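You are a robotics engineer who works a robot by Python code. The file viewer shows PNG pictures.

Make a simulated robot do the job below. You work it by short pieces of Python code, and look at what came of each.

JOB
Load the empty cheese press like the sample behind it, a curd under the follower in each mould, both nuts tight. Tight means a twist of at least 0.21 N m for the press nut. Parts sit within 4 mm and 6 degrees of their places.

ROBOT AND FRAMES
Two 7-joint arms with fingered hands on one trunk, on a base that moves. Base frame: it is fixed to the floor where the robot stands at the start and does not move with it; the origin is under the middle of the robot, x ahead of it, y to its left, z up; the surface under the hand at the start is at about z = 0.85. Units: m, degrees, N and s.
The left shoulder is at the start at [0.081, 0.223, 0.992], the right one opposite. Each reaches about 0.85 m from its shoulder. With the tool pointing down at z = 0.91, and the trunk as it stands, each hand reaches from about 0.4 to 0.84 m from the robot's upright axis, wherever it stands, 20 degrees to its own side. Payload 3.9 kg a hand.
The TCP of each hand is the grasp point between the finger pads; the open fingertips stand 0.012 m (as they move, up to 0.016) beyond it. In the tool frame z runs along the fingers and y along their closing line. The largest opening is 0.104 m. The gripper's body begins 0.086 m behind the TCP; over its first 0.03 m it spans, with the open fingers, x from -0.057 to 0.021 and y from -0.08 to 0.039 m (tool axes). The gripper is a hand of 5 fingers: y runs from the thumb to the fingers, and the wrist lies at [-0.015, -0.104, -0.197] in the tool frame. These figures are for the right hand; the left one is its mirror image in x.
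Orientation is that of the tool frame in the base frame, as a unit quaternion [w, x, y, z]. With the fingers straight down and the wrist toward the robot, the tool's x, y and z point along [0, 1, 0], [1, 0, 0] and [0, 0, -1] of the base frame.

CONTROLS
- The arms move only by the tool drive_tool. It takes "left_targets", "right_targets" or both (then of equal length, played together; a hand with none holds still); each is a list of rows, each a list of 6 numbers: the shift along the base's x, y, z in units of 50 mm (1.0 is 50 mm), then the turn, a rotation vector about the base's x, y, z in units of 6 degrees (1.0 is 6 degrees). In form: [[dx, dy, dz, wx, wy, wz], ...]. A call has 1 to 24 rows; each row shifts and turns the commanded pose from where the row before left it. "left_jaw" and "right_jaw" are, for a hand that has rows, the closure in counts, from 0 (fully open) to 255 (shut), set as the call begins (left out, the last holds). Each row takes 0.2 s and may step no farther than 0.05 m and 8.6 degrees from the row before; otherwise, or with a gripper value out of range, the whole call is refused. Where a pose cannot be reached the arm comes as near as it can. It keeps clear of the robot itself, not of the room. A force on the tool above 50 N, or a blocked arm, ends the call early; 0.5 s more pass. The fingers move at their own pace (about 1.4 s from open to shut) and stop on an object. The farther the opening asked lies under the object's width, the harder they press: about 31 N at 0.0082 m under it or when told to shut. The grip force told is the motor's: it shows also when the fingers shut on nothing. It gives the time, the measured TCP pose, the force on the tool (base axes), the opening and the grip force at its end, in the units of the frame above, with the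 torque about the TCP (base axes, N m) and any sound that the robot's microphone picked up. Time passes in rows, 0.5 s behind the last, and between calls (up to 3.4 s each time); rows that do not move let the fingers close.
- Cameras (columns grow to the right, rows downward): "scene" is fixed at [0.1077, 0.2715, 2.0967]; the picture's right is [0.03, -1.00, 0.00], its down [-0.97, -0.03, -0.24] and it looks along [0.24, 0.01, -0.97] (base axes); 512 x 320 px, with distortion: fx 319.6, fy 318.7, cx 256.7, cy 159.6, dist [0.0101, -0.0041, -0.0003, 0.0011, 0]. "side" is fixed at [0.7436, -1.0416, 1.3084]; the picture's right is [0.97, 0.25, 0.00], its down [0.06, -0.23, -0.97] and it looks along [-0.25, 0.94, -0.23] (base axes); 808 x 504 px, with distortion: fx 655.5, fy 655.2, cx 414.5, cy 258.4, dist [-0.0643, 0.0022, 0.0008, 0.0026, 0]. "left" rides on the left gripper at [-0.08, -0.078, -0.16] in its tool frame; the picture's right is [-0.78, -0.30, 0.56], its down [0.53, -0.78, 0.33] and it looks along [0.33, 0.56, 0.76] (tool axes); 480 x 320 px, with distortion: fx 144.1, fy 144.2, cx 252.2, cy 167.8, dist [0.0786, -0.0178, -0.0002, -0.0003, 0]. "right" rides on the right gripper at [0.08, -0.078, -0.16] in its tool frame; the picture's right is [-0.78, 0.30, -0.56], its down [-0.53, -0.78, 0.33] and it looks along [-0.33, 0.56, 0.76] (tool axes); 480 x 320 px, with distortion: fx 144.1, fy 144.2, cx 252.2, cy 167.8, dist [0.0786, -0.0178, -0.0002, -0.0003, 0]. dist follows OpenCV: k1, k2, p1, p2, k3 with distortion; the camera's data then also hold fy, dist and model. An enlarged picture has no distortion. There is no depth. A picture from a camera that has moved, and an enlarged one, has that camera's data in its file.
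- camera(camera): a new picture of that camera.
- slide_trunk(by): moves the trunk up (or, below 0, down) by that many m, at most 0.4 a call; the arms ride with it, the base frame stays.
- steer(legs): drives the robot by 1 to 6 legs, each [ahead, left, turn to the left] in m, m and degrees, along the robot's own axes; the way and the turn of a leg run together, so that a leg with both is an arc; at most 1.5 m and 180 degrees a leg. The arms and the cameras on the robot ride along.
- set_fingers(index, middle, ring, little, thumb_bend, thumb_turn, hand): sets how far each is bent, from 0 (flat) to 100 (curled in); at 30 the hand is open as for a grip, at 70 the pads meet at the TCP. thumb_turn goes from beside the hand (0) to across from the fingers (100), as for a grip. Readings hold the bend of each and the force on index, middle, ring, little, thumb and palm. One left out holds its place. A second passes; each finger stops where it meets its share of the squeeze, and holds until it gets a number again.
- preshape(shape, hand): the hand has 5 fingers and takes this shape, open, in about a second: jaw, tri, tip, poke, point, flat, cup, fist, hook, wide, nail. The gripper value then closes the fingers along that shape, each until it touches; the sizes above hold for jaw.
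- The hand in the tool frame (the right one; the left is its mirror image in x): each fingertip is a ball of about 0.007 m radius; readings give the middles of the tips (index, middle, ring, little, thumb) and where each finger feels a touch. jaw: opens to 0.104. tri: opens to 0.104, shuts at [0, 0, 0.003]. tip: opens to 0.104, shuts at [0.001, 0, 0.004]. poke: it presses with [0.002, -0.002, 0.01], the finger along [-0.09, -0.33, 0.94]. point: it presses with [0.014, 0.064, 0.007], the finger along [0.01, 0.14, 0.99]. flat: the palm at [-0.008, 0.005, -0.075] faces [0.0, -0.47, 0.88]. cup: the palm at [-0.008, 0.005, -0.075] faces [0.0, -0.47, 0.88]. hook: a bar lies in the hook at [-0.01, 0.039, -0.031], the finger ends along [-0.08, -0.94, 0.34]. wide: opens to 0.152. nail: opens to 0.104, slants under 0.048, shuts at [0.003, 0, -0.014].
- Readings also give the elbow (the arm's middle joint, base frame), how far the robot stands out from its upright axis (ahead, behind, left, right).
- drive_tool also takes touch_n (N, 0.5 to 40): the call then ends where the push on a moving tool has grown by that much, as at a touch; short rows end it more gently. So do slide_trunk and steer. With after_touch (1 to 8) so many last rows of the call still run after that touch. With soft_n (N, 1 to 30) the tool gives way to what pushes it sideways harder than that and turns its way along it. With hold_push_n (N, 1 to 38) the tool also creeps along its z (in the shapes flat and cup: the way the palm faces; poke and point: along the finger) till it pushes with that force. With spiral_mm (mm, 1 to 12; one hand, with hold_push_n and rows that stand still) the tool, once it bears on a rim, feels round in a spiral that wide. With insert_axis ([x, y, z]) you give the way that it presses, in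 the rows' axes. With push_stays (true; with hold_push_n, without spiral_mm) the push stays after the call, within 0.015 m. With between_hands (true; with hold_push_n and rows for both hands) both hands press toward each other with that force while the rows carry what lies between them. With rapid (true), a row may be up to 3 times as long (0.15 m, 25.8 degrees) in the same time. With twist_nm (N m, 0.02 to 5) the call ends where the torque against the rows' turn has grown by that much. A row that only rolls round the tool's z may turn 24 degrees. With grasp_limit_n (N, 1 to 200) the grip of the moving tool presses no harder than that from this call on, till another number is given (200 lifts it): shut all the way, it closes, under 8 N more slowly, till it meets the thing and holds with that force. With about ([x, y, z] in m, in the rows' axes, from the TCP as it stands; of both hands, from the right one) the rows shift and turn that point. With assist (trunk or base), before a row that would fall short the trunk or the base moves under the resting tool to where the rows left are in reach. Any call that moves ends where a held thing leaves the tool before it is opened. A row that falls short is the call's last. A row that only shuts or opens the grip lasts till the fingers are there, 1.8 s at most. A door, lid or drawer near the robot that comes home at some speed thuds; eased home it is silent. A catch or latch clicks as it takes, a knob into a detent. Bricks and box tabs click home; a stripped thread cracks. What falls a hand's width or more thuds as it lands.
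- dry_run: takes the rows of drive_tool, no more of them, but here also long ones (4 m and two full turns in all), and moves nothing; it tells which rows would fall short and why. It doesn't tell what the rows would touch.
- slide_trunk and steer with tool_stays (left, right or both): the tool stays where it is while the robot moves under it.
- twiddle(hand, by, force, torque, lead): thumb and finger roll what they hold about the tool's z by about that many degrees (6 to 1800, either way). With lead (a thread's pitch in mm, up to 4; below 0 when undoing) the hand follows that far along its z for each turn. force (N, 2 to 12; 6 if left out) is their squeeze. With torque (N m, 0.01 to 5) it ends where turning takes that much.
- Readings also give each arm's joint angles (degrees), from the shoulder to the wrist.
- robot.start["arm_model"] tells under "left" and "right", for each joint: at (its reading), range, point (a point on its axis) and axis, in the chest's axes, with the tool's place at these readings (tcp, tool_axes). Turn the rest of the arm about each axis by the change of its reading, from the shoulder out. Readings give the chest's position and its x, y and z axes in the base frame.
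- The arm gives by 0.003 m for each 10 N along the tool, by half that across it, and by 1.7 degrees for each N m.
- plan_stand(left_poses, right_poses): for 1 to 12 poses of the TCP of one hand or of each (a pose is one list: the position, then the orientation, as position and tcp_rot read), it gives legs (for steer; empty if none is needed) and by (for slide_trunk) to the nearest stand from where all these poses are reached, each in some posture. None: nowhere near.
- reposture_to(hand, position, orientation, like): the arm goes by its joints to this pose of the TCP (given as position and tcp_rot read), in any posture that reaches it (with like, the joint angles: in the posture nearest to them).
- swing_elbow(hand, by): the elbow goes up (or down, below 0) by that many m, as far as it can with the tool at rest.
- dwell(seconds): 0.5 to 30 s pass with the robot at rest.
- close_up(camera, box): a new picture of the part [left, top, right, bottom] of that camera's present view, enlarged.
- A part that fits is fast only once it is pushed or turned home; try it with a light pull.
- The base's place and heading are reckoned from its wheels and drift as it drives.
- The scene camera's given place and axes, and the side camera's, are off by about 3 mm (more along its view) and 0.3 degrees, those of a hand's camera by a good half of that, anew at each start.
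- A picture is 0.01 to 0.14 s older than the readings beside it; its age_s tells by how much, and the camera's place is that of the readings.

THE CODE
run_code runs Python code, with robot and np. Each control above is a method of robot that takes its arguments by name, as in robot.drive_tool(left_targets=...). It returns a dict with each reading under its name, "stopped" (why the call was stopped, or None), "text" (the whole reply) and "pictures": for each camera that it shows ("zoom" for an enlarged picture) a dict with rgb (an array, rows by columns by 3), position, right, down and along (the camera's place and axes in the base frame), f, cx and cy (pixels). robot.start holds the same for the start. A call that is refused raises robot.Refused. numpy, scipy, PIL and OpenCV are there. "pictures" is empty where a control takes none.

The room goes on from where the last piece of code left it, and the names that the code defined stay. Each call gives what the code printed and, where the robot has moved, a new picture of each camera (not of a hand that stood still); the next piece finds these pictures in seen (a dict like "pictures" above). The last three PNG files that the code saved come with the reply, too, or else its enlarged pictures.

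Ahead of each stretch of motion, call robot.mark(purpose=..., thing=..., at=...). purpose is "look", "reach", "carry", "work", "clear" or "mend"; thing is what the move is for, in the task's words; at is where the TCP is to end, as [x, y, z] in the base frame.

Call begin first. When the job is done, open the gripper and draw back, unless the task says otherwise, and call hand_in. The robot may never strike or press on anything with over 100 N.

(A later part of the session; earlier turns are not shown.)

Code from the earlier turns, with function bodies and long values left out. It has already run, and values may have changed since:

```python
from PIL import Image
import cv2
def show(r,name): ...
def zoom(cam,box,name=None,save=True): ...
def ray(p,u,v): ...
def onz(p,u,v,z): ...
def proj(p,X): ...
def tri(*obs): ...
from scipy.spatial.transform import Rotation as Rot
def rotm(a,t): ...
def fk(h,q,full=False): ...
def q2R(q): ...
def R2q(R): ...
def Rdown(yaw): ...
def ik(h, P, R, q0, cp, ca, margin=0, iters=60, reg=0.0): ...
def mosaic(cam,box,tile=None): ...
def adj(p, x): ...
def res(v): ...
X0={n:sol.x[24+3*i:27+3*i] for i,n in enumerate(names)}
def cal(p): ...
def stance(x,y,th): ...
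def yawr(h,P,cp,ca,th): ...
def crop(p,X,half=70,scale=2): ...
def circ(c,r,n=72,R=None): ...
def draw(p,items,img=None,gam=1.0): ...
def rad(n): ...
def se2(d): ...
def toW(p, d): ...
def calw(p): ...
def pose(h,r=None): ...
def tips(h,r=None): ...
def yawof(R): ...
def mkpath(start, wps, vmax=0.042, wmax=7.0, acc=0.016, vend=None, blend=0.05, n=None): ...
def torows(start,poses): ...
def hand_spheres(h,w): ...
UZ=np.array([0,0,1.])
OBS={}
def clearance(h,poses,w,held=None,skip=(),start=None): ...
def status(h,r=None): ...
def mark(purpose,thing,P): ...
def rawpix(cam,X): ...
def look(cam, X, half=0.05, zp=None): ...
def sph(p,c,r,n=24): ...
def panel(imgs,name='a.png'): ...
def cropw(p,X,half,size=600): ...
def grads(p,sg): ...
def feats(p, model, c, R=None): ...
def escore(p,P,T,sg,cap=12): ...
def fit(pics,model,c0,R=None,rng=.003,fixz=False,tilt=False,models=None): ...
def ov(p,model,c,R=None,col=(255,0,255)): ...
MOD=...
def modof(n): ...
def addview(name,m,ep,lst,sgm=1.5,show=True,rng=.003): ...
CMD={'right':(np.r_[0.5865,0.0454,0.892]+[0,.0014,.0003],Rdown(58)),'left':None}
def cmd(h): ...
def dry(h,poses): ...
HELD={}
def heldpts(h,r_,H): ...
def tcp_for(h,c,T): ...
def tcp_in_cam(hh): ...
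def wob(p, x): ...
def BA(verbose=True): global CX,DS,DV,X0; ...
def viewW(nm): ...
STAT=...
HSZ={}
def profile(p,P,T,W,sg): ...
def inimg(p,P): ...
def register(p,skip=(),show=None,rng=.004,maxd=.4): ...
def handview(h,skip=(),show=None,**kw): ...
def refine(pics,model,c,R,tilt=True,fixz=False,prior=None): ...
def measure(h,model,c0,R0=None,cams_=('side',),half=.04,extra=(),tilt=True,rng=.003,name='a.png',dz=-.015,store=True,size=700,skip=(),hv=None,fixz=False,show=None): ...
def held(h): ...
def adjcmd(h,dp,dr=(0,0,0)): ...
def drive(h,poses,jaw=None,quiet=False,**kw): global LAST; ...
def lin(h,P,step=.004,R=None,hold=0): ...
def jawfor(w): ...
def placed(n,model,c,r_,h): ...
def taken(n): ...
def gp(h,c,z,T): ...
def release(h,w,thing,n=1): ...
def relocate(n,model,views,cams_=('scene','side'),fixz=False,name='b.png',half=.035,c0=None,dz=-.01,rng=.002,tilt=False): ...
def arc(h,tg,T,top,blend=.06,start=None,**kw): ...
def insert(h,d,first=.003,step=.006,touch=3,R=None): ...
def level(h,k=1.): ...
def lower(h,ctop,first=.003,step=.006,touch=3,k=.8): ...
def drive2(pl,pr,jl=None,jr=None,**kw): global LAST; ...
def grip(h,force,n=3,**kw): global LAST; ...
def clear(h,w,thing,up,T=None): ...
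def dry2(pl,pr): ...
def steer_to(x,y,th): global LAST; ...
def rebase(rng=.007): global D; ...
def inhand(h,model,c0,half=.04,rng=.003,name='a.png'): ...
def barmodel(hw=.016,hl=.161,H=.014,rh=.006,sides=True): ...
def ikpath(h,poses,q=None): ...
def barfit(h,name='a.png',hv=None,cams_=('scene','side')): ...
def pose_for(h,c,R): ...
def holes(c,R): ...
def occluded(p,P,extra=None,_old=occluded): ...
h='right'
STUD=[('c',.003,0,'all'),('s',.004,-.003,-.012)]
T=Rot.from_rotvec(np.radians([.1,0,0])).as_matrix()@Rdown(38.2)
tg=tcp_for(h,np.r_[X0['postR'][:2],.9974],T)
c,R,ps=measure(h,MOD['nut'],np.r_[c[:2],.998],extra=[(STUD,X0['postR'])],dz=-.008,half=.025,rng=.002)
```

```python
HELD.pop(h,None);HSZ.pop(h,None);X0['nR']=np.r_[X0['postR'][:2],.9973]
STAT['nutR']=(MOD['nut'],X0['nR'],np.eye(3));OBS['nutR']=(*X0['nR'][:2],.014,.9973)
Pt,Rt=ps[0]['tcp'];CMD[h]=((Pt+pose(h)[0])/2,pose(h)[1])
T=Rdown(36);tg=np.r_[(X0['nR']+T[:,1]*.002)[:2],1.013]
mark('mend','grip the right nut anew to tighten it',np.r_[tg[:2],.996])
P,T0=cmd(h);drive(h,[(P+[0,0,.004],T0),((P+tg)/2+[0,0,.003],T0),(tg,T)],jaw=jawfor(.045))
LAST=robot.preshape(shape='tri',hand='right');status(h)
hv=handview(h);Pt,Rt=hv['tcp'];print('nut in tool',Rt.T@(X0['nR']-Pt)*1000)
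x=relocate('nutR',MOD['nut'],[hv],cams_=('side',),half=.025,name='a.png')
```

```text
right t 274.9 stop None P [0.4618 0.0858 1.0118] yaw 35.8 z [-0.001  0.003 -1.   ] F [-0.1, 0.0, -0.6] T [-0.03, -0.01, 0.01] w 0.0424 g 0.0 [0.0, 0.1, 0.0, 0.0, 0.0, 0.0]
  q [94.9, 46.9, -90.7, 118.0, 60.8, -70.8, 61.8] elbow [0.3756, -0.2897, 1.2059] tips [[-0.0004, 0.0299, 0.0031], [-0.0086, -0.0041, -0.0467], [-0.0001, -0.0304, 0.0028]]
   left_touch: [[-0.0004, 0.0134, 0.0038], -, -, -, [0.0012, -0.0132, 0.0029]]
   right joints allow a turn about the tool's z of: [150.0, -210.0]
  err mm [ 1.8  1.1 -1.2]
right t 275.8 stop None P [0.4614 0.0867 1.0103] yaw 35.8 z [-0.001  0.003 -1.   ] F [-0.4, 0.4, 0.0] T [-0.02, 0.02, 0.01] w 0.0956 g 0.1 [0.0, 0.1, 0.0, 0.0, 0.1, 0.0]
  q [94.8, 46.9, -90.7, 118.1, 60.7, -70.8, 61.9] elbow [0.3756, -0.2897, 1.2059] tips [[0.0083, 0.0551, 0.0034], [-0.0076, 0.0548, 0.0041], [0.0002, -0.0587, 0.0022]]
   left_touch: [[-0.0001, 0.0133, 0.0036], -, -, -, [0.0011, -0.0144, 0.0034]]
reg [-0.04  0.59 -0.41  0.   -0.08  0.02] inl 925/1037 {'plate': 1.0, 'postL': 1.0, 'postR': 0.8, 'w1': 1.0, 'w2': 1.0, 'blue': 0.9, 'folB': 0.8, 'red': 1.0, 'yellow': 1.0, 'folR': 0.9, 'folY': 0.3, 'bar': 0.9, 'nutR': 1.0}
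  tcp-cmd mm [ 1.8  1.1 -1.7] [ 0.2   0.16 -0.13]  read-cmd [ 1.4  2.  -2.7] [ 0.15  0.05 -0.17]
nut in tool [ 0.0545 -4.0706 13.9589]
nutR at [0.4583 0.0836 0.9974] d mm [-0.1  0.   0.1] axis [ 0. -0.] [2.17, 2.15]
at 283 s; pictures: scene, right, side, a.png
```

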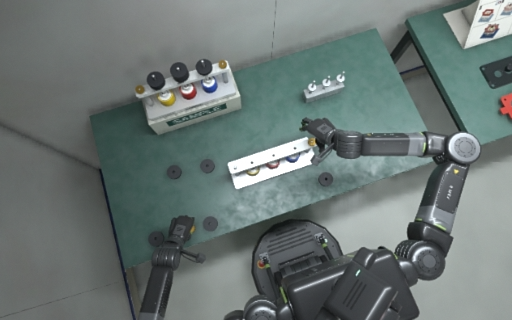

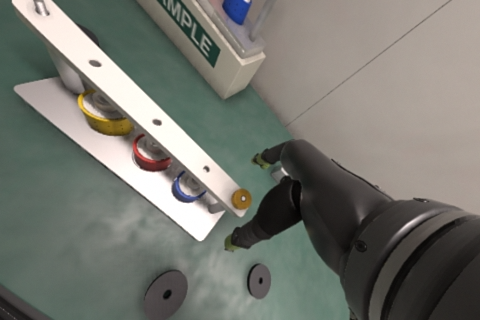

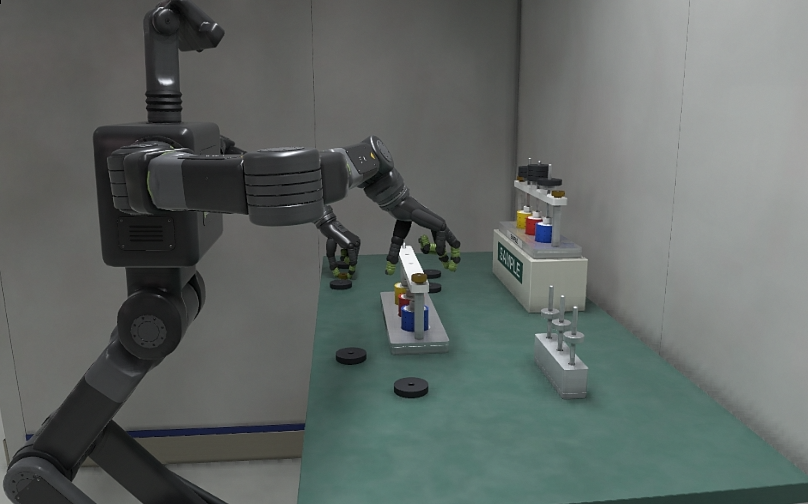

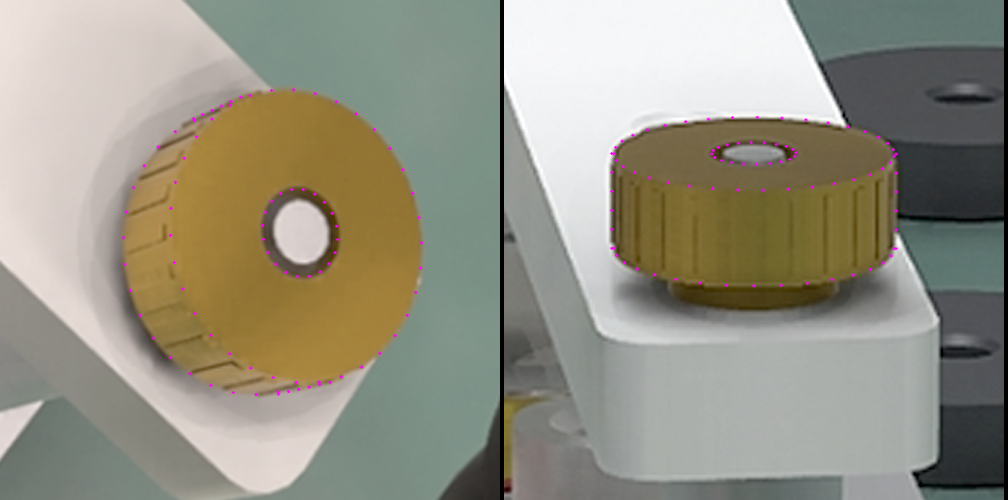

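```python
CMD[h]=(Pt.copy(),Rot.from_rotvec(np.radians([.15,.1,-.15])).as_matrix()@cmd(h)[1])
T=Rdown(36);tg=X0['nR']-T@np.array([0,-.0019,-.0017])
drive(h,mkpath(cmd(h),[(tg,T)],n=3),jaw=jawfor(.04))
hv=handview(h);Pt,Rt=hv['tcp'];print('nut in tool',Rt.T@(X0['nR']-Pt)*1000)
def view2(h,X,half=.03,name='a.png',hv=None):
    p=hv or look(h,X,half*1.2);s=look('side',X,half*1.2);panel([(255*(cropw(q,X,half,700)['rgb']/255.)**.7).astype(np.uint8) for q in(p,s)],name)
view2(h,X0['nR']-[0,0,.004],hv=hv)
```

```text
right t 286.4 stop None P [0.4602 0.0842 0.994 ] yaw 35.8 z [-0.001  0.003 -1.   ] F [1.3, -0.3, 1.1] T [-0.03, -0.03, 0.0] w 0.0478 g 0.0 [0.2, 0.0, 0.1, 0.0, 0.1, 0.1]
  q [92.8, 47.1, -91.5, 118.7, 58.2, -69.8, 63.0] elbow [0.3768, -0.2946, 1.1949] tips [[0.0086, 0.03, 0.0039], [-0.0081, 0.0282, 0.0038], [0.0005, -0.0306, 0.0028]]
   left_touch: [[0.0006, 0.013, 0.004], -, -, -, [0.0009, -0.0142, 0.0029]]
   right joints allow a turn about the tool's z of: [140.0, -210.0]
  err mm [ 0.2 -0.5 -1.6]
reg [-1.35  0.25 -0.14  0.01  0.03 -0.02] inl 935/1071 {'plate': 0.9, 'postL': 0.8, 'postR': 0.7, 'w1': 1.0, 'w2': 1.0, 'blue': 0.9, 'folB': 0.9, 'red': 1.0, 'yellow': 1.0, 'folR': 0.9, 'folY': 0.4, 'bar': 0.8, 'nutR': 1.0}
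  tcp-cmd mm [-0.4  0.  -0.2] [ 0.21  0.15 -0.13]  read-cmd [ 0.2 -0.5 -1.6] [ 0.15  0.05 -0.17]
nut in tool [-0.2452 -1.5762 -1.9427]
at 287 s; pictures: scene, right, side, a.png
```

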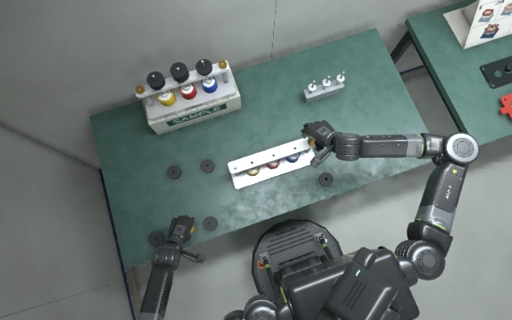

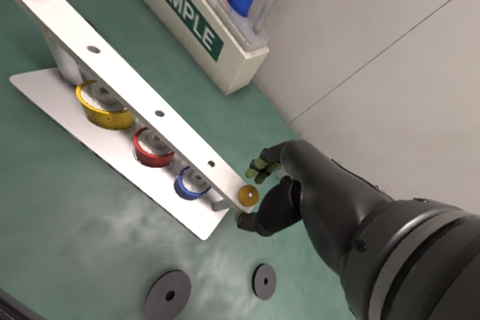

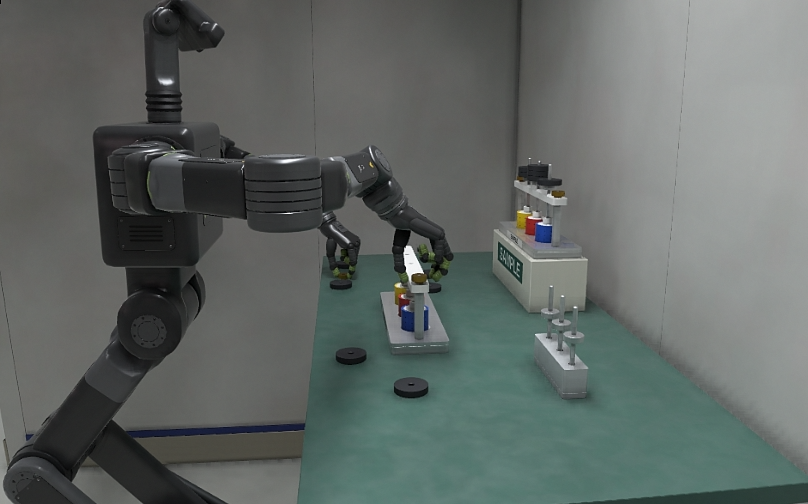

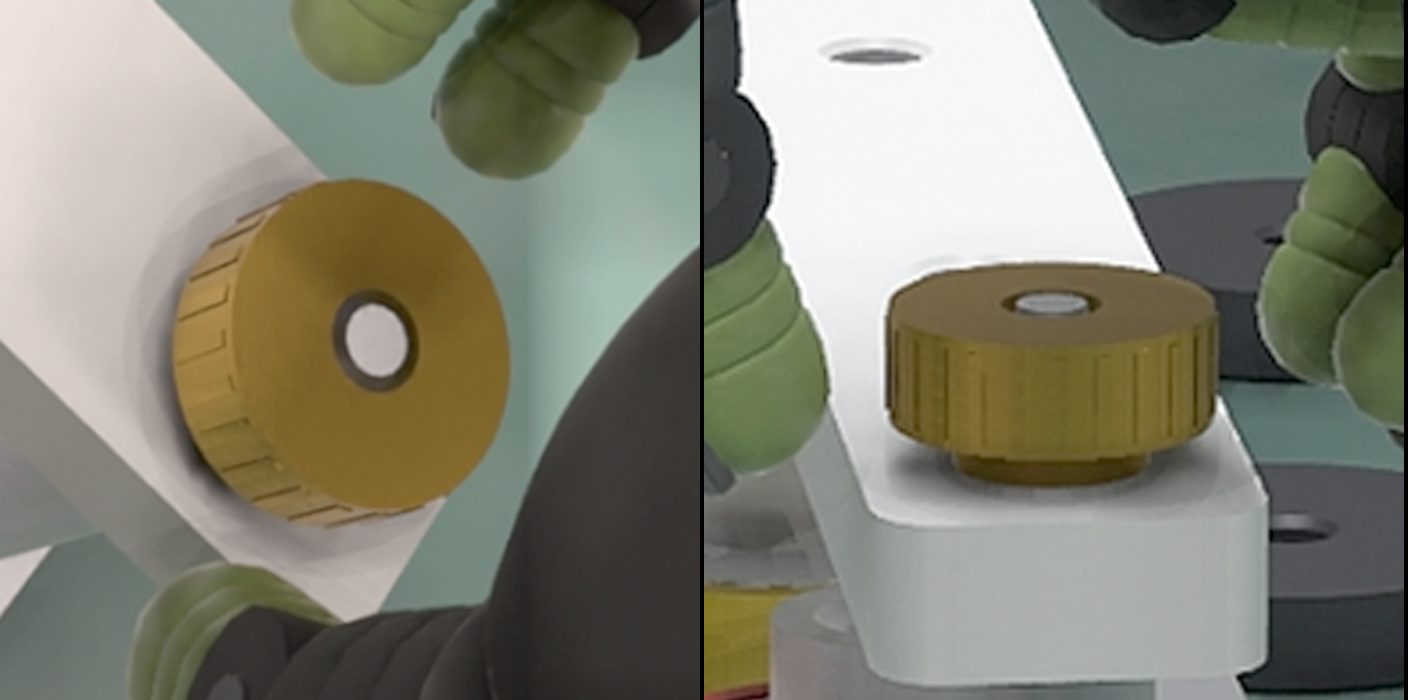

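```python
mark('work','tighten the right nut',cmd(h)[0])
grip(h,25,n=2)
def twist(h,ctr,deg,step=2.,lim=.33,hold=2):
    global LAST
    P,T=cmd(h);n=max(1,int(round(deg/step)));pp=[]
    for i in range(1,n+1):
        Q=rotm(UZ,-np.radians(deg*i/n));pp.append((ctr+Q@(P-ctr),Q@T))
    pp+=[pp[-1]]*hold;y0=yawof(pose(h)[1])
    LAST=robot.drive_tool(**{h+'_targets':torows((P,T),pp)},twist_nm=lim)
    if LAST['stopped']:
        Q=rotm(UZ,np.radians(yawof(pose(h)[1])-y0));CMD[h]=(ctr+Q@(P-ctr),Q@T)
    else:CMD[h]=pp[-1]
    status(h)
twist(h,X0['nR'],10,lim=.3)
view2(h,X0['nR']-[0,0,.004])
```

```text
right t 288.1 stop None P [0.46   0.0844 0.9941] yaw 36.0 z [-0.004  0.002 -1.   ] F [-0.4, 1.1, 0.3] T [0.01, -0.01, 0.04] w 0.0214 g 22.1 [6.9, 6.1, 0.0, 0.0, 12.2, 0.0]
  q [92.9, 47.1, -91.5, 118.7, 58.2, -69.8, 63.0] elbow [0.3768, -0.2946, 1.1949] tips [[0.0093, 0.014, 0.004], [-0.0096, 0.0149, 0.0032], [0.0001, -0.0211, 0.0032]]
   left_mean force: [0.05, -0.01, 0.09]
   left_touch: [[0.0004, 0.0138, 0.0038], -, -, -, [0.0002, -0.0136, 0.0029]]
   right_mean force: [0.09, 0.23, 0.02]
   right_touch: [[0.0056, 0.0096, 0.004], [-0.0074, 0.011, 0.0031], -, -, [0.0002, -0.016, 0.0028]]
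   right joints allow a turn about the tool's z of: [140.0, -210.0]
right t 289.6 stop None P [0.4585 0.0863 0.9943] yaw 26.5 z [ 0.001  0.009 -1.   ] F [-4.1, 6.7, -0.9] T [-0.01, 0.01, 0.07] w 0.0168 g 25.0 [12.1, 13.5, 0.0, 0.1, 22.2, 0.1]
  q [92.5, 44.8, -91.2, 119.6, 54.8, -76.7, 74.1] elbow [0.3803, -0.2801, 1.1937] tips [[0.01, 0.0102, 0.0031], [-0.0086, 0.0161, 0.0033], [-0.0013, -0.0189, 0.0018]]
   left_mean force: [-0.25, -0.13, 0.32]
   left_touch: [[0.0, 0.0124, 0.0042], -, -, -, [0.0011, -0.0143, 0.0037]]
   right_mean force: [-3.2, 6.44, -0.27]
   right_touch: [[0.0075, 0.0089, 0.0032], [-0.0079, 0.0121, 0.0031], -, -, [-0.0008, -0.0141, 0.0024]]
   right joints allow a turn about the tool's z of: [130.0, -220.0]
at 290 s; pictures: scene, right, side, a.png
```

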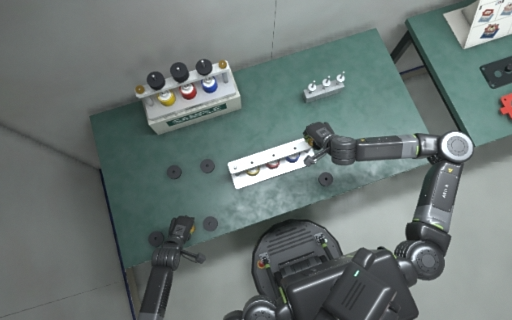

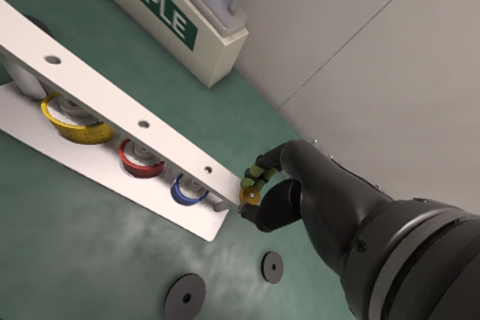

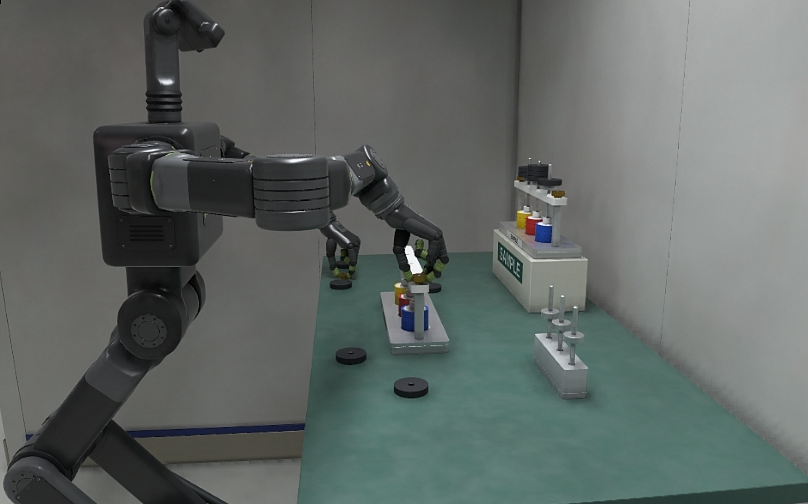

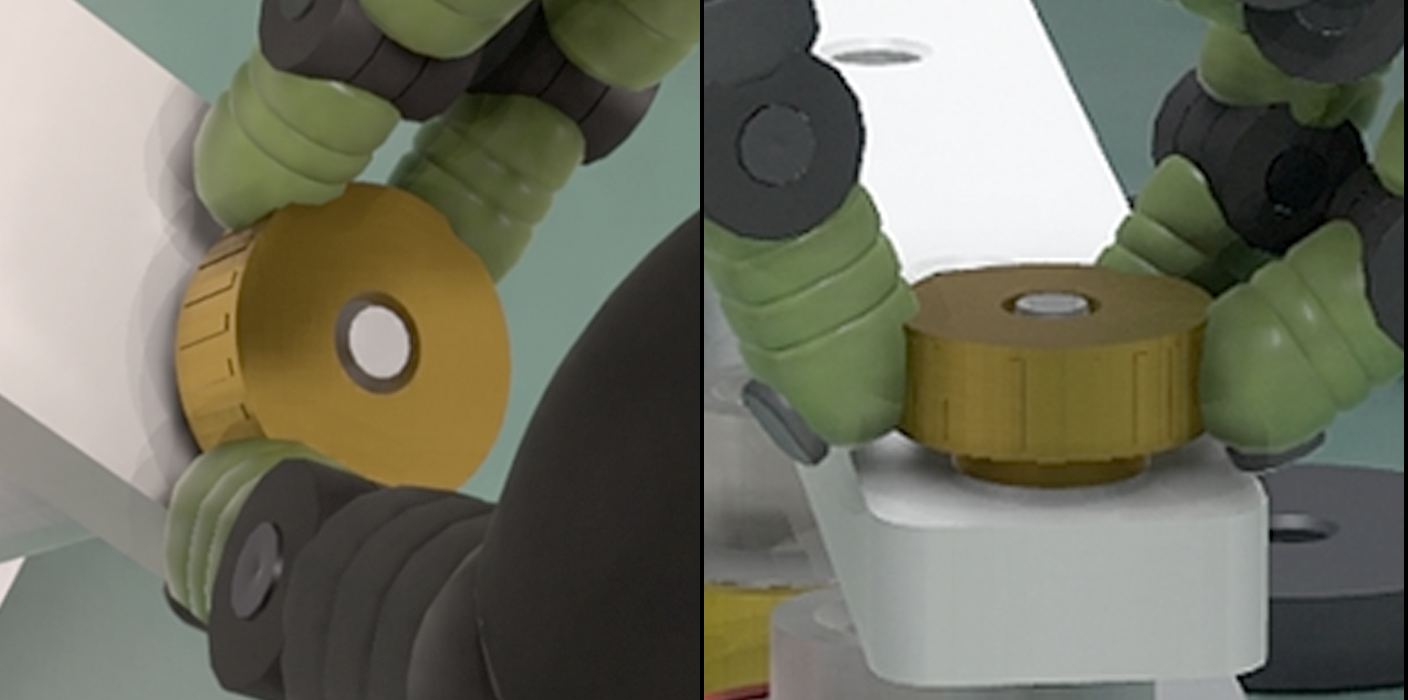

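```python
def unwrap(p,c,r_=.0142):
    v=p['position']-c;a0=np.arctan2(v[1],v[0]);a=a0+np.radians(np.arange(-80,80,.2));z=np.arange(.001,-.0125,-.00005)
    A,Zz=np.meshgrid(a,z);P=np.stack([c[0]+r_*np.cos(A),c[1]+r_*np.sin(A),c[2]+Zz],-1);u=proj(p,P.reshape(-1,3)).reshape(*A.shape,2).astype(np.float32)
    im=cv2.remap(p['rgb'],u[...,0],u[...,1],cv2.INTER_CUBIC).astype(np.float32);b=cv2.GaussianBlur(im,(0,0),25)
    return np.clip(128+(im-b)*6,0,255).astype(np.uint8)
hv_before=hv
hv=handview(h);Pt,Rt=hv['tcp'];print('nut in tool',Rt.T@(X0['nR']-Pt)*1000)
def unwrap_abs(p,c,a0,r_=.0142):
    q=dict(p);a=np.radians(a0+np.arange(-80,80,.2));z=np.arange(.001,-.0125,-.00005)
    A,Zz=np.meshgrid(a,z);P=np.stack([c[0]+r_*np.cos(A),c[1]+r_*np.sin(A),c[2]+Zz],-1);u=proj(p,P.reshape(-1,3)).reshape(*A.shape,2).astype(np.float32)
    im=cv2.remap(p['rgb'],u[...,0],u[...,1],cv2.INTER_CUBIC).astype(np.float32);b=cv2.GaussianBlur(im,(0,0),25)
    return np.clip(128+(im-b)*5,0,255).astype(np.uint8)
Image.fromarray(np.vstack([unwrap_abs(p,X0['nR'],165) for p in(hv_before,hv)])).save('a.png')
```

```text
reg [-0.29  0.31  0.2  -0.02  0.01  0.08] inl 779/874 {'plate': 0.9, 'postL': 0.9, 'postR': 0.8, 'w1': 1.0, 'w2': 1.0, 'blue': 0.9, 'folB': 0.9, 'red': 1.0, 'yellow': 1.0, 'folR': 0.9, 'folY': 0.4, 'bar': 0.9, 'nutR': 0.8}
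  tcp-cmd mm [-1.8  1.9 -0.6] [0.5  0.05 0.52]  read-cmd [-1.6  1.9 -1.3] [ 0.51 -0.05  0.49]
nut in tool [-2.5067 -1.0987 -2.3304]
at 290 s; pictures: a.png
```

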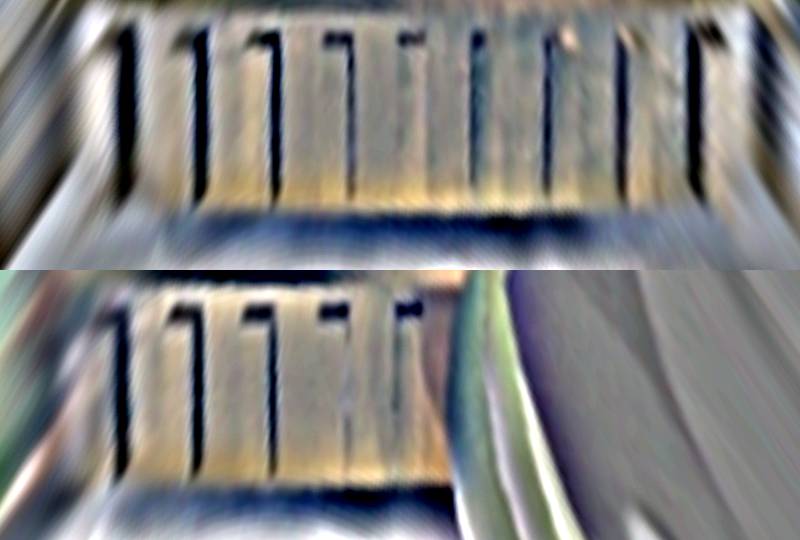

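```python
def torq(h,ctr,n=0):
    r=LAST;P=pose(h)[0];F=np.array(r.get(h+'_mean force',r[h+'_contact_force']));T=np.array(r[h+'_ft_torque'])
    print('twist about the nut %.3f'%(T+np.cross(P-ctr,F))[2])
twist(h,X0['nR'],10,lim=.3);torq(h,X0['nR'])
hv=handview(h);Pt,Rt=hv['tcp'];print('nut in tool',Rt.T@(X0['nR']-Pt)*1000)
view2(h,X0['nR']-[0,0,.004],hv=hv)
Image.fromarray(np.vstack([unwrap_abs(p,X0['nR'],165) for p in(hv_before,hv)])).save('b.png')
```

```text
right t 291.4 stop None P [0.4583 0.0886 0.9944] yaw 16.7 z [-0.     0.003 -1.   ] F [-3.2, 8.9, 0.4] T [0.03, -0.03, 0.2] w 0.0173 g 25.2 [17.2, 12.6, 0.0, 0.0, 21.1, 0.0]
  q [93.1, 41.4, -91.9, 119.1, 53.6, -83.8, 84.6] elbow [0.3896, -0.2615, 1.1963] tips [[0.0082, 0.0102, 0.0035], [-0.009, 0.0166, 0.0045], [0.0001, -0.0193, 0.0021]]
   left_mean force: [-0.42, 0.09, 0.44]
   left_touch: [[0.0001, 0.0136, 0.0044], -, -, -, [0.0013, -0.0137, 0.0033]]
   right_mean force: [-3.03, 7.57, 0.05]
   right_touch: [[0.005, 0.0087, 0.0028], [-0.009, 0.0112, 0.0049], -, -, [-0.0015, -0.0139, 0.0019]]
   right joints allow a turn about the tool's z of: [120.0, -230.0]
twist about the nut 0.215
reg [-1.83 -0.64  1.01  0.11 -0.12 -0.11] inl 635/698 {'plate': 1.0, 'postR': 0.7, 'w1': 1.0, 'w2': 1.0, 'pl1': 0.9, 'blue': 1.0, 'folB': 0.9, 'red': 1.0, 'yellow': 1.0, 'folR': 0.9, 'folY': 0.6, 'bar': 0.9, 'nutR': 0.8}
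  tcp-cmd mm [-2.2  3.8 -0.3] [ 0.38 -0.03  0.72]  read-cmd [-1.9  4.5 -1.2] [0.16 0.02 0.7 ]
nut in tool [-4.1999 -0.8757 -2.0238]
at 291 s; pictures: scene, right, side, a.png, b.png
```

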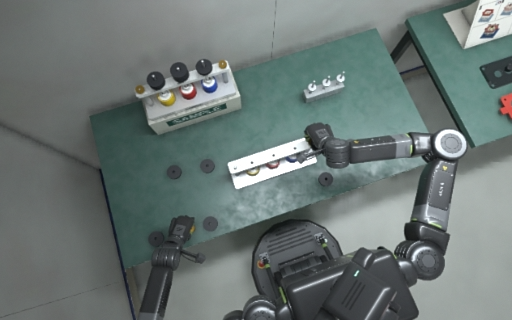

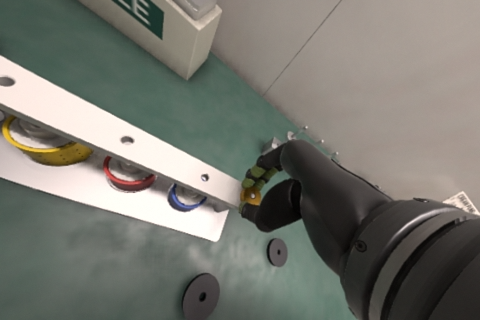

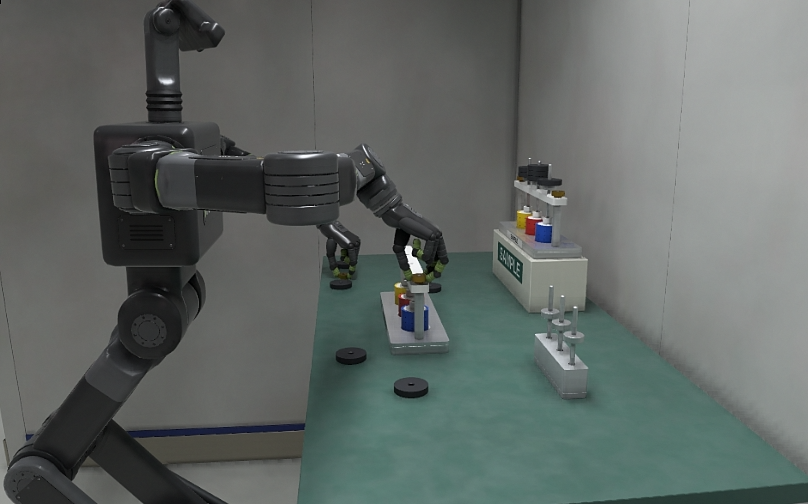

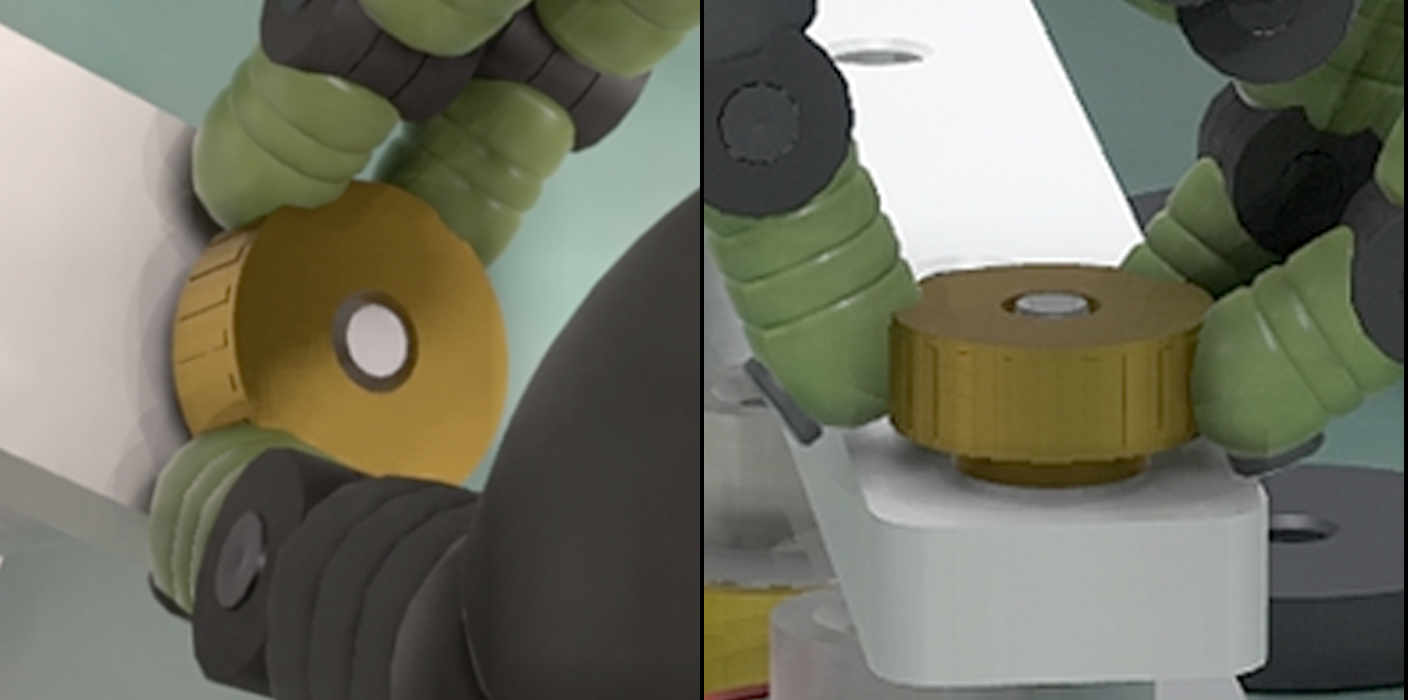

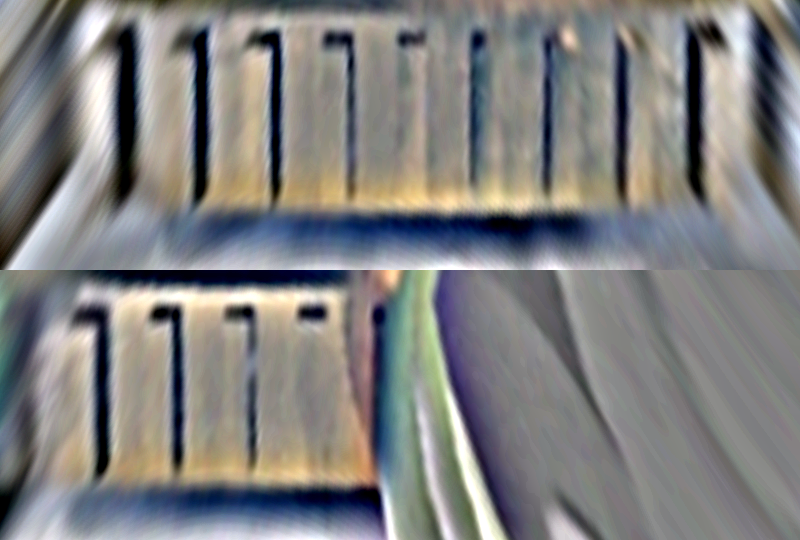

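```python
twist(h,X0['nR'],10,lim=.2);torq(h,X0['nR'])
hv=handview(h);Pt,Rt=hv['tcp'];print('nut in tool',Rt.T@(X0['nR']-Pt)*1000)
view2(h,X0['nR']-[0,0,.004],hv=hv)
Image.fromarray(np.vstack([unwrap_abs(p,X0['nR'],165) for p in(hv_before,hv)])).save('b.png')
```

```text
right t 293.3 stop None P [0.4635 0.0894 0.9935] yaw 6.7 z [ 0.006  0.01  -1.   ] F [9.2, 16.9, 0.8] T [0.02, -0.03, 0.06] w 0.012 g 25.2 [0.0, 10.5, 0.0, 0.1, 0.0, 0.1]
  q [92.7, 38.4, -91.5, 117.9, 53.0, -91.0, 94.2] elbow [0.3927, -0.2458, 1.1958] tips [[0.0089, 0.0089, 0.0031], [-0.009, 0.0127, 0.0027], [0.0133, 0.0012, -0.0046]]
   left_mean force: [-0.65, 0.07, 1.3]
   left_touch: [[0.0, 0.0137, 0.0042], -, -, -, [0.0015, -0.0138, 0.0031]]
   right_mean force: [4.52, 15.78, 0.29]
   right_touch: [-, [-0.009, 0.0094, 0.003], -, -, -]
   right joints allow a turn about the tool's z of: [110.0, -240.0]
twist about the nut 0.114
reg [-1.72  1.68  0.99  0.14  0.1   0.02] inl 500/541 {'plate': 1.0, 'postR': 0.8, 'w1': 1.0, 'pl1': 0.9, 'blue': 1.0, 'folB': 0.9, 'red': 1.0, 'folR': 1.0, 'bar': 0.9, 'nutR': 0.6}
  tcp-cmd mm [ 2.6  5.6 -1. ] [ 0.73 -0.21  0.75]  read-cmd [ 3.2  5.7 -2.1] [ 0.59 -0.37  0.67]
nut in tool [-5.1665 -5.1142 -2.7527]
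at 293 s; pictures: scene, right, side, a.png, b.png
```

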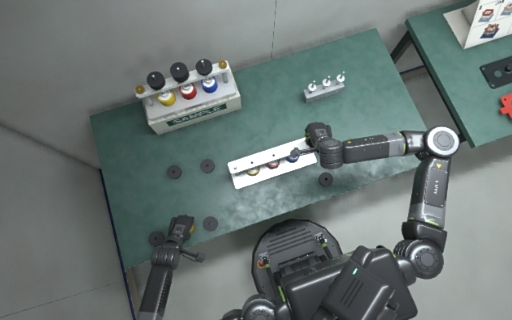

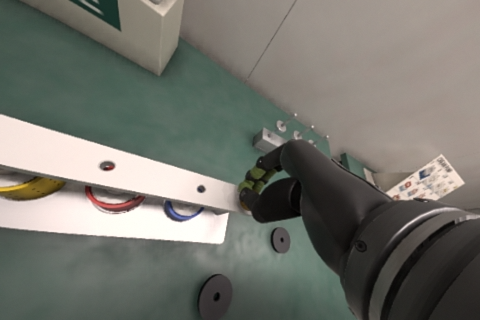

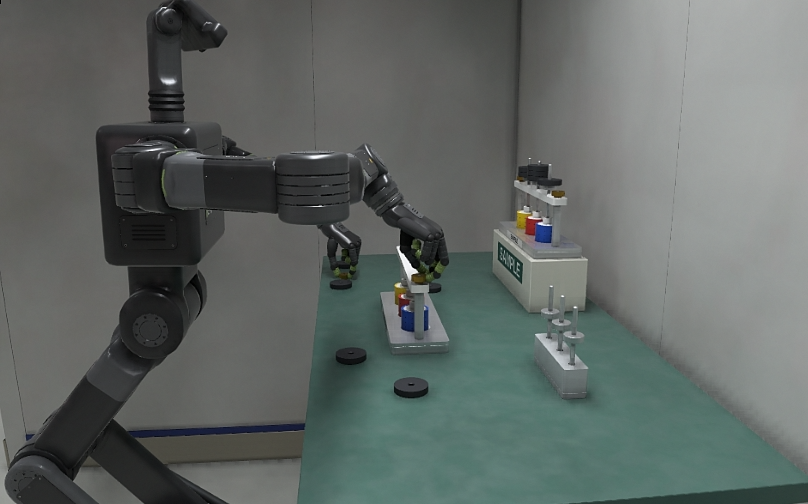

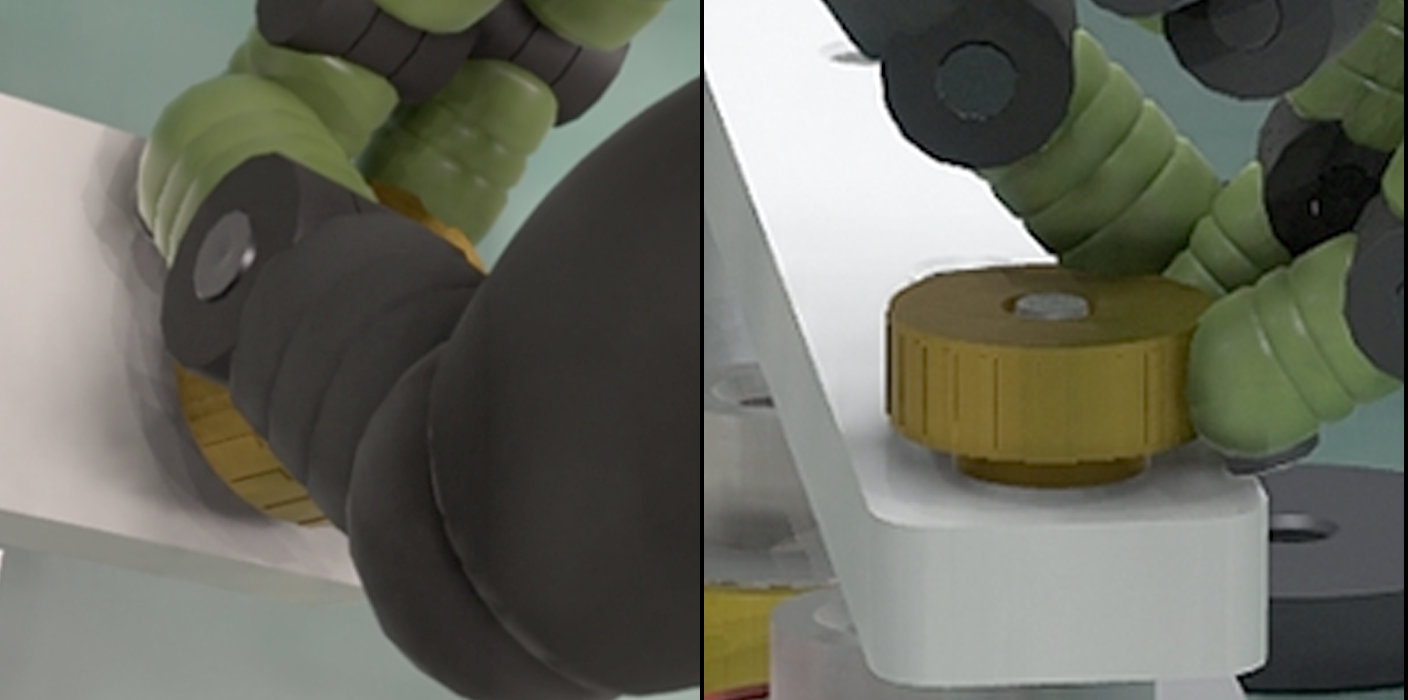

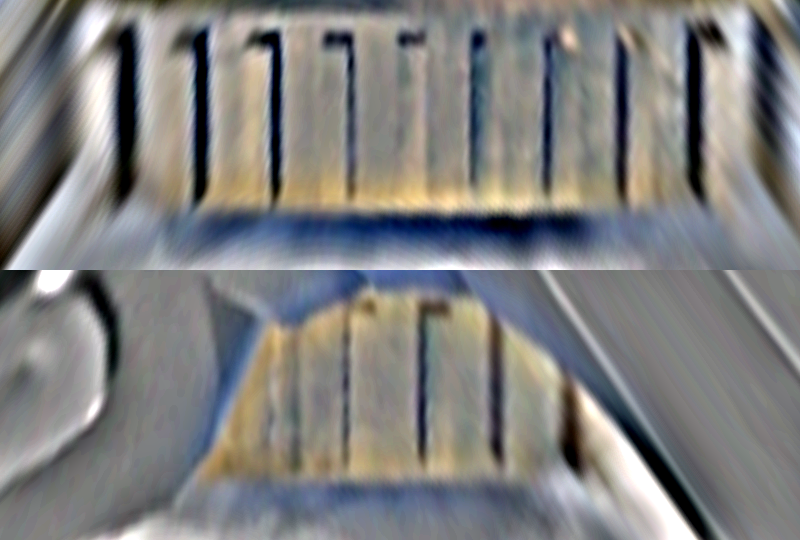

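```python
mark('mend','grip the right nut anew to prove it tight',np.r_[X0['nR'][:2],.996])
P,T0=cmd(h);T=Rdown(46);tg=X0['nR']-T@np.array([.0012,-.0022,-.0017])
pp=[(P+T0[:,0]*.004+[0,0,.005],T0),(P+T0[:,0]*.004+[0,0,.010],T0)]
pp+=mkpath(pp[-1],[(tg+[0,0,.008],Rdown(38)),(tg,T)],blend=.005)
drive(h,pp,jaw=jawfor(.042),grasp_limit_n=200)
hv=handview(h);Pt,Rt=hv['tcp'];print('nut in tool',Rt.T@(X0['nR']-Pt)*1000)
view2(h,X0['nR']-[0,0,.004],hv=hv)
Image.fromarray(np.vstack([unwrap_abs(p,X0['nR'],165) for p in(hv_before,hv)])).save('b.png');hv_b2=hv
```

```text
right t 295.8 stop None P [0.4608 0.0835 0.9945] yaw 46.1 z [-0.001 -0.002 -1.   ] F [0.3, -0.6, 0.3] T [0.0, 0.0, 0.04] w 0.0437 g 0.1 [0.0, 0.0, 0.1, 0.0, 0.0, 0.0]
  q [92.8, 49.3, -91.3, 117.2, 63.3, -63.3, 49.6] elbow [0.3728, -0.3062, 1.1946] tips [[0.0085, 0.0284, 0.0035], [-0.009, 0.0279, 0.0036], [-0.0001, -0.0287, 0.0029]]
   left_touch: [[0.0005, 0.0126, 0.004], -, -, -, [0.0012, -0.014, 0.0036]]
   right joints allow a turn about the tool's z of: [150.0, -200.0]
  err mm [-0.1 -0.8 -1.1]
reg [-1.23 -0.06  0.6   0.01  0.07 -0.19] inl 941/1065 {'plate': 1.0, 'postL': 0.8, 'postR': 0.8, 'w1': 1.0, 'w2': 1.0, 'blue': 1.0, 'folB': 0.9, 'red': 1.0, 'yellow': 1.0, 'folR': 0.9, 'folY': 0.4, 'bar': 0.9, 'nutR': 1.0}
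  tcp-cmd mm [-0.1 -1.2 -0.3] [-0.12  0.14 -0.11]  read-cmd [-0.1 -0.8 -1.1] [-0.11  0.04  0.14]
nut in tool [ 2.0069 -1.2789 -1.9454]
at 296 s; pictures: scene, right, side, a.png, b.png
```

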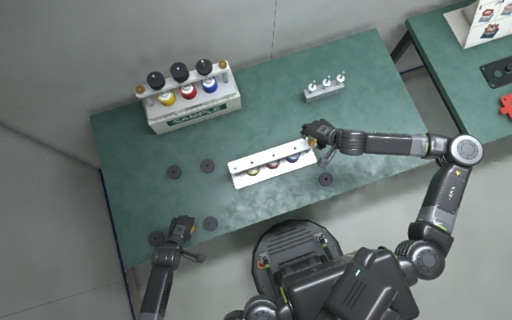

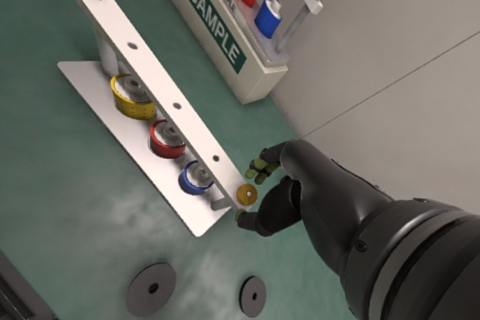

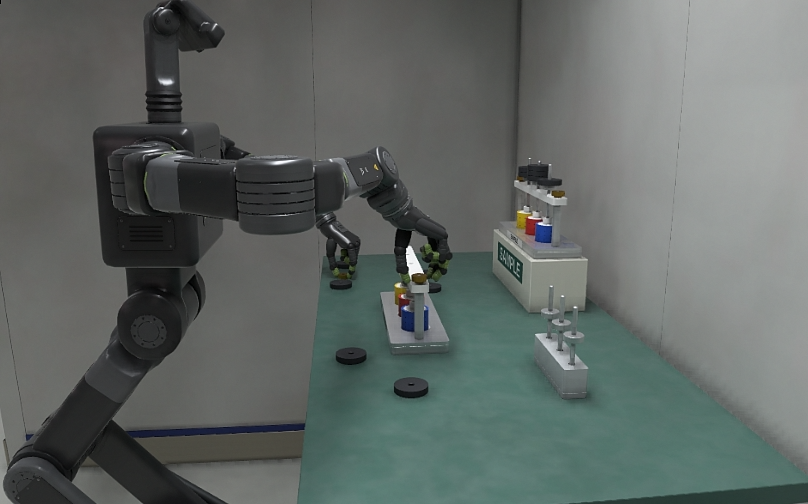

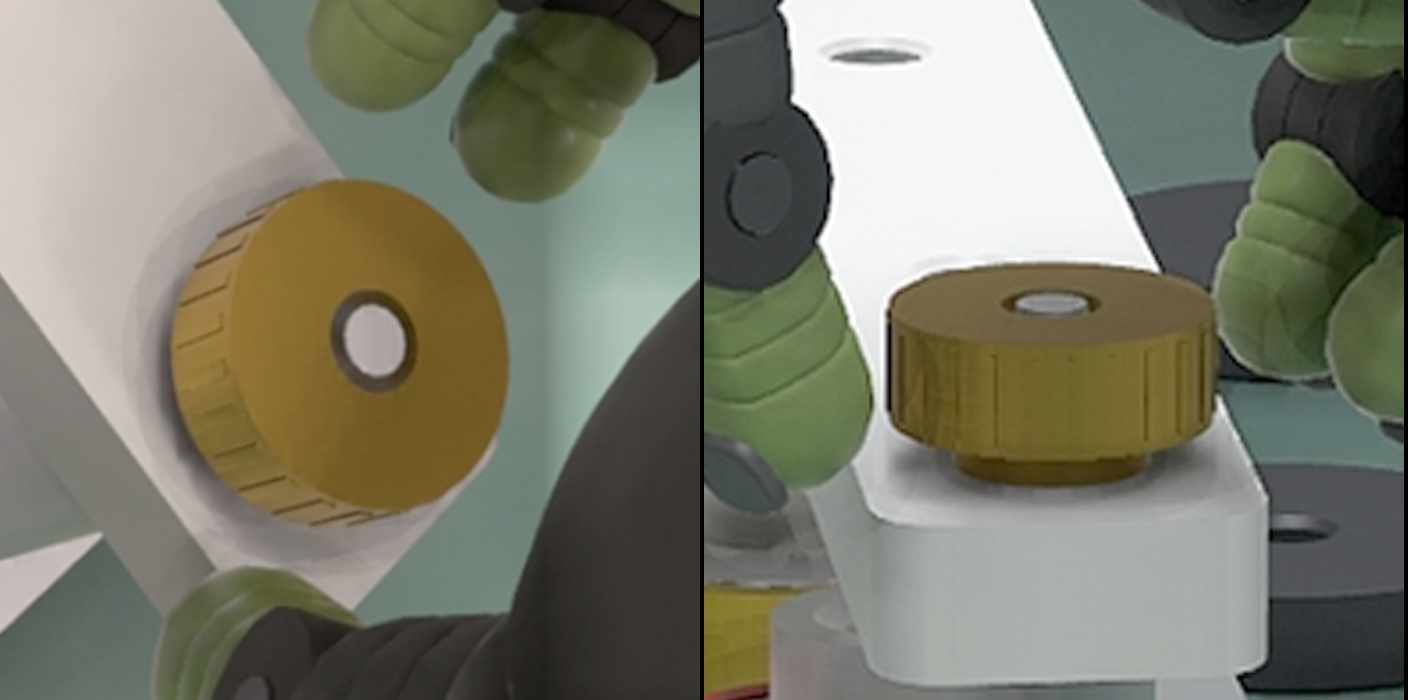

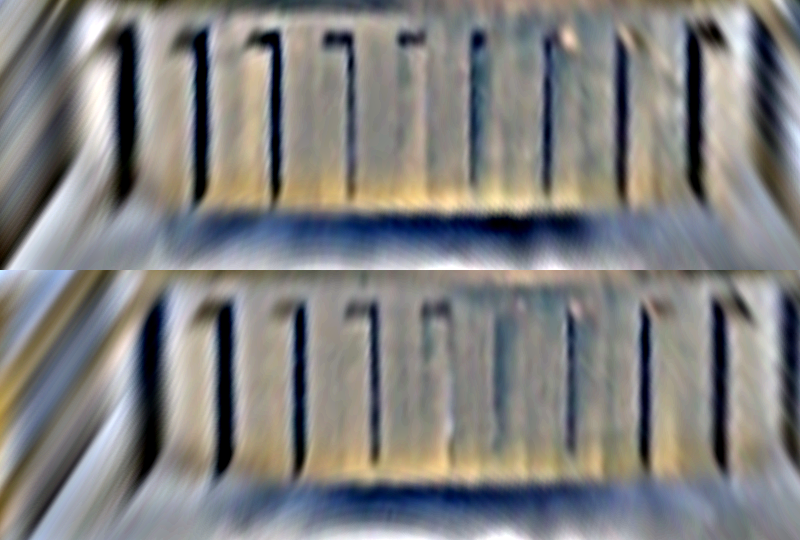

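```python
mark('work','tighten the right nut',cmd(h)[0])
drive(h,[cmd(h)]*2,jaw=jawfor(.0135))
def twist(h,ctr,deg,step=2.,lim=.33,hold=2,drift=0.):
    global LAST
    P,T=cmd(h);n=max(1,int(round(deg/step)));pp=[]
    for i in range(1,n+1):
        Q=rotm(UZ,-np.radians(deg*i/n));pp.append((ctr+Q@(P-ctr+T[:,0]*drift*i/n),Q@T))
    pp+=[pp[-1]]*hold;y0=yawof(pose(h)[1])
    LAST=robot.drive_tool(**{h+'_targets':torows((P,T),pp)},twist_nm=lim)
    if LAST['stopped']:
        Q=rotm(UZ,np.radians(yawof(pose(h)[1])-y0));CMD[h]=(ctr+Q@(P-ctr),Q@T)
    else:CMD[h]=pp[-1]
    status(h);torq(h,ctr)
twist(h,X0['nR'],12,lim=.33)
hv=handview(h);Pt,Rt=hv['tcp'];print('nut in tool',Rt.T@(X0['nR']-Pt)*1000)
view2(h,X0['nR']-[0,0,.004],hv=hv)
Image.fromarray(np.vstack([unwrap_abs(p,X0['nR'],165) for p in(hv_b2,hv)])).save('b.png')
```

```text
right t 297.3 stop None P [0.4589 0.0816 0.9948] yaw 45.9 z [ 0.    -0.004 -1.   ] F [-3.3, -1.8, -0.1] T [0.03, 0.03, -0.06] w 0.0191 g 25.3 [14.1, 12.6, 0.1, 0.1, 27.0, 0.0]
  q [92.8, 49.5, -91.3, 117.3, 63.2, -63.4, 49.7] elbow [0.3746, -0.3085, 1.1978] tips [[0.0086, 0.0176, 0.0034], [-0.0083, 0.0139, 0.0014], [0.001, -0.0175, 0.002]]
   left_mean force: [0.1, 0.14, 0.18]
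   left_touch: [[0.0002, 0.013, 0.0037], -, -, -, [0.0009, -0.0142, 0.0034]]
   right_mean force: [-1.57, -1.21, 0.24]
   right_touch: [[0.0068, 0.0138, 0.0026], [-0.0075, 0.0108, 0.002], -, -, [0.0002, -0.0138, 0.0026]]
   right joints allow a turn about the tool's z of: [150.0, -200.0]
  err mm [-1.9 -2.7 -0.8]
right t 299.1 stop None P [0.4588 0.0836 0.9943] yaw 33.9 z [ 0.001  0.006 -1.   ] F [-2.5, 0.0, 0.5] T [0.0, -0.01, 0.12] w 0.0193 g 21.9 [11.0, 8.3, 0.0, 0.0, 19.4, 0.1]
  q [92.3, 47.1, -90.9, 119.3, 57.0, -71.3, 65.2] elbow [0.3784, -0.2933, 1.194] tips [[0.0088, 0.0148, 0.0034], [-0.0087, 0.0157, 0.0035], [-0.003, -0.0176, 0.0022]]
   left_mean force: [0.11, -0.46, 0.29]
   left_touch: [[-0.0003, 0.0128, 0.0036], -, -, -, [0.0015, -0.0136, 0.0024]]
   right_mean force: [-2.51, 0.23, 0.02]
   right_touch: [[0.0064, 0.0125, 0.0031], [-0.0076, 0.0111, 0.003], -, -, [-0.0029, -0.0129, 0.0021]]
   right joints allow a turn about the tool's z of: [120.0, -210.0]
twist about the nut 0.120
reg [-0.91  0.15 -0.63 -0.03  0.06 -0.03] inl 874/983 {'plate': 0.9, 'postL': 0.9, 'postR': 0.8, 'w1': 1.0, 'w2': 1.0, 'blue': 0.9, 'folB': 0.8, 'red': 1.0, 'yellow': 1.0, 'folR': 0.9, 'folY': 0.4, 'bar': 0.9, 'nutR': 0.8}
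  tcp-cmd mm [-2.1 -0.6 -0.4] [ 0.45  0.   -0.11]  read-cmd [-2.2 -0.2 -1.3] [ 0.36 -0.06 -0.12]
nut in tool [ 0.575  -0.1448 -2.0921]
at 299 s; pictures: scene, right, side, a.png, b.png
```

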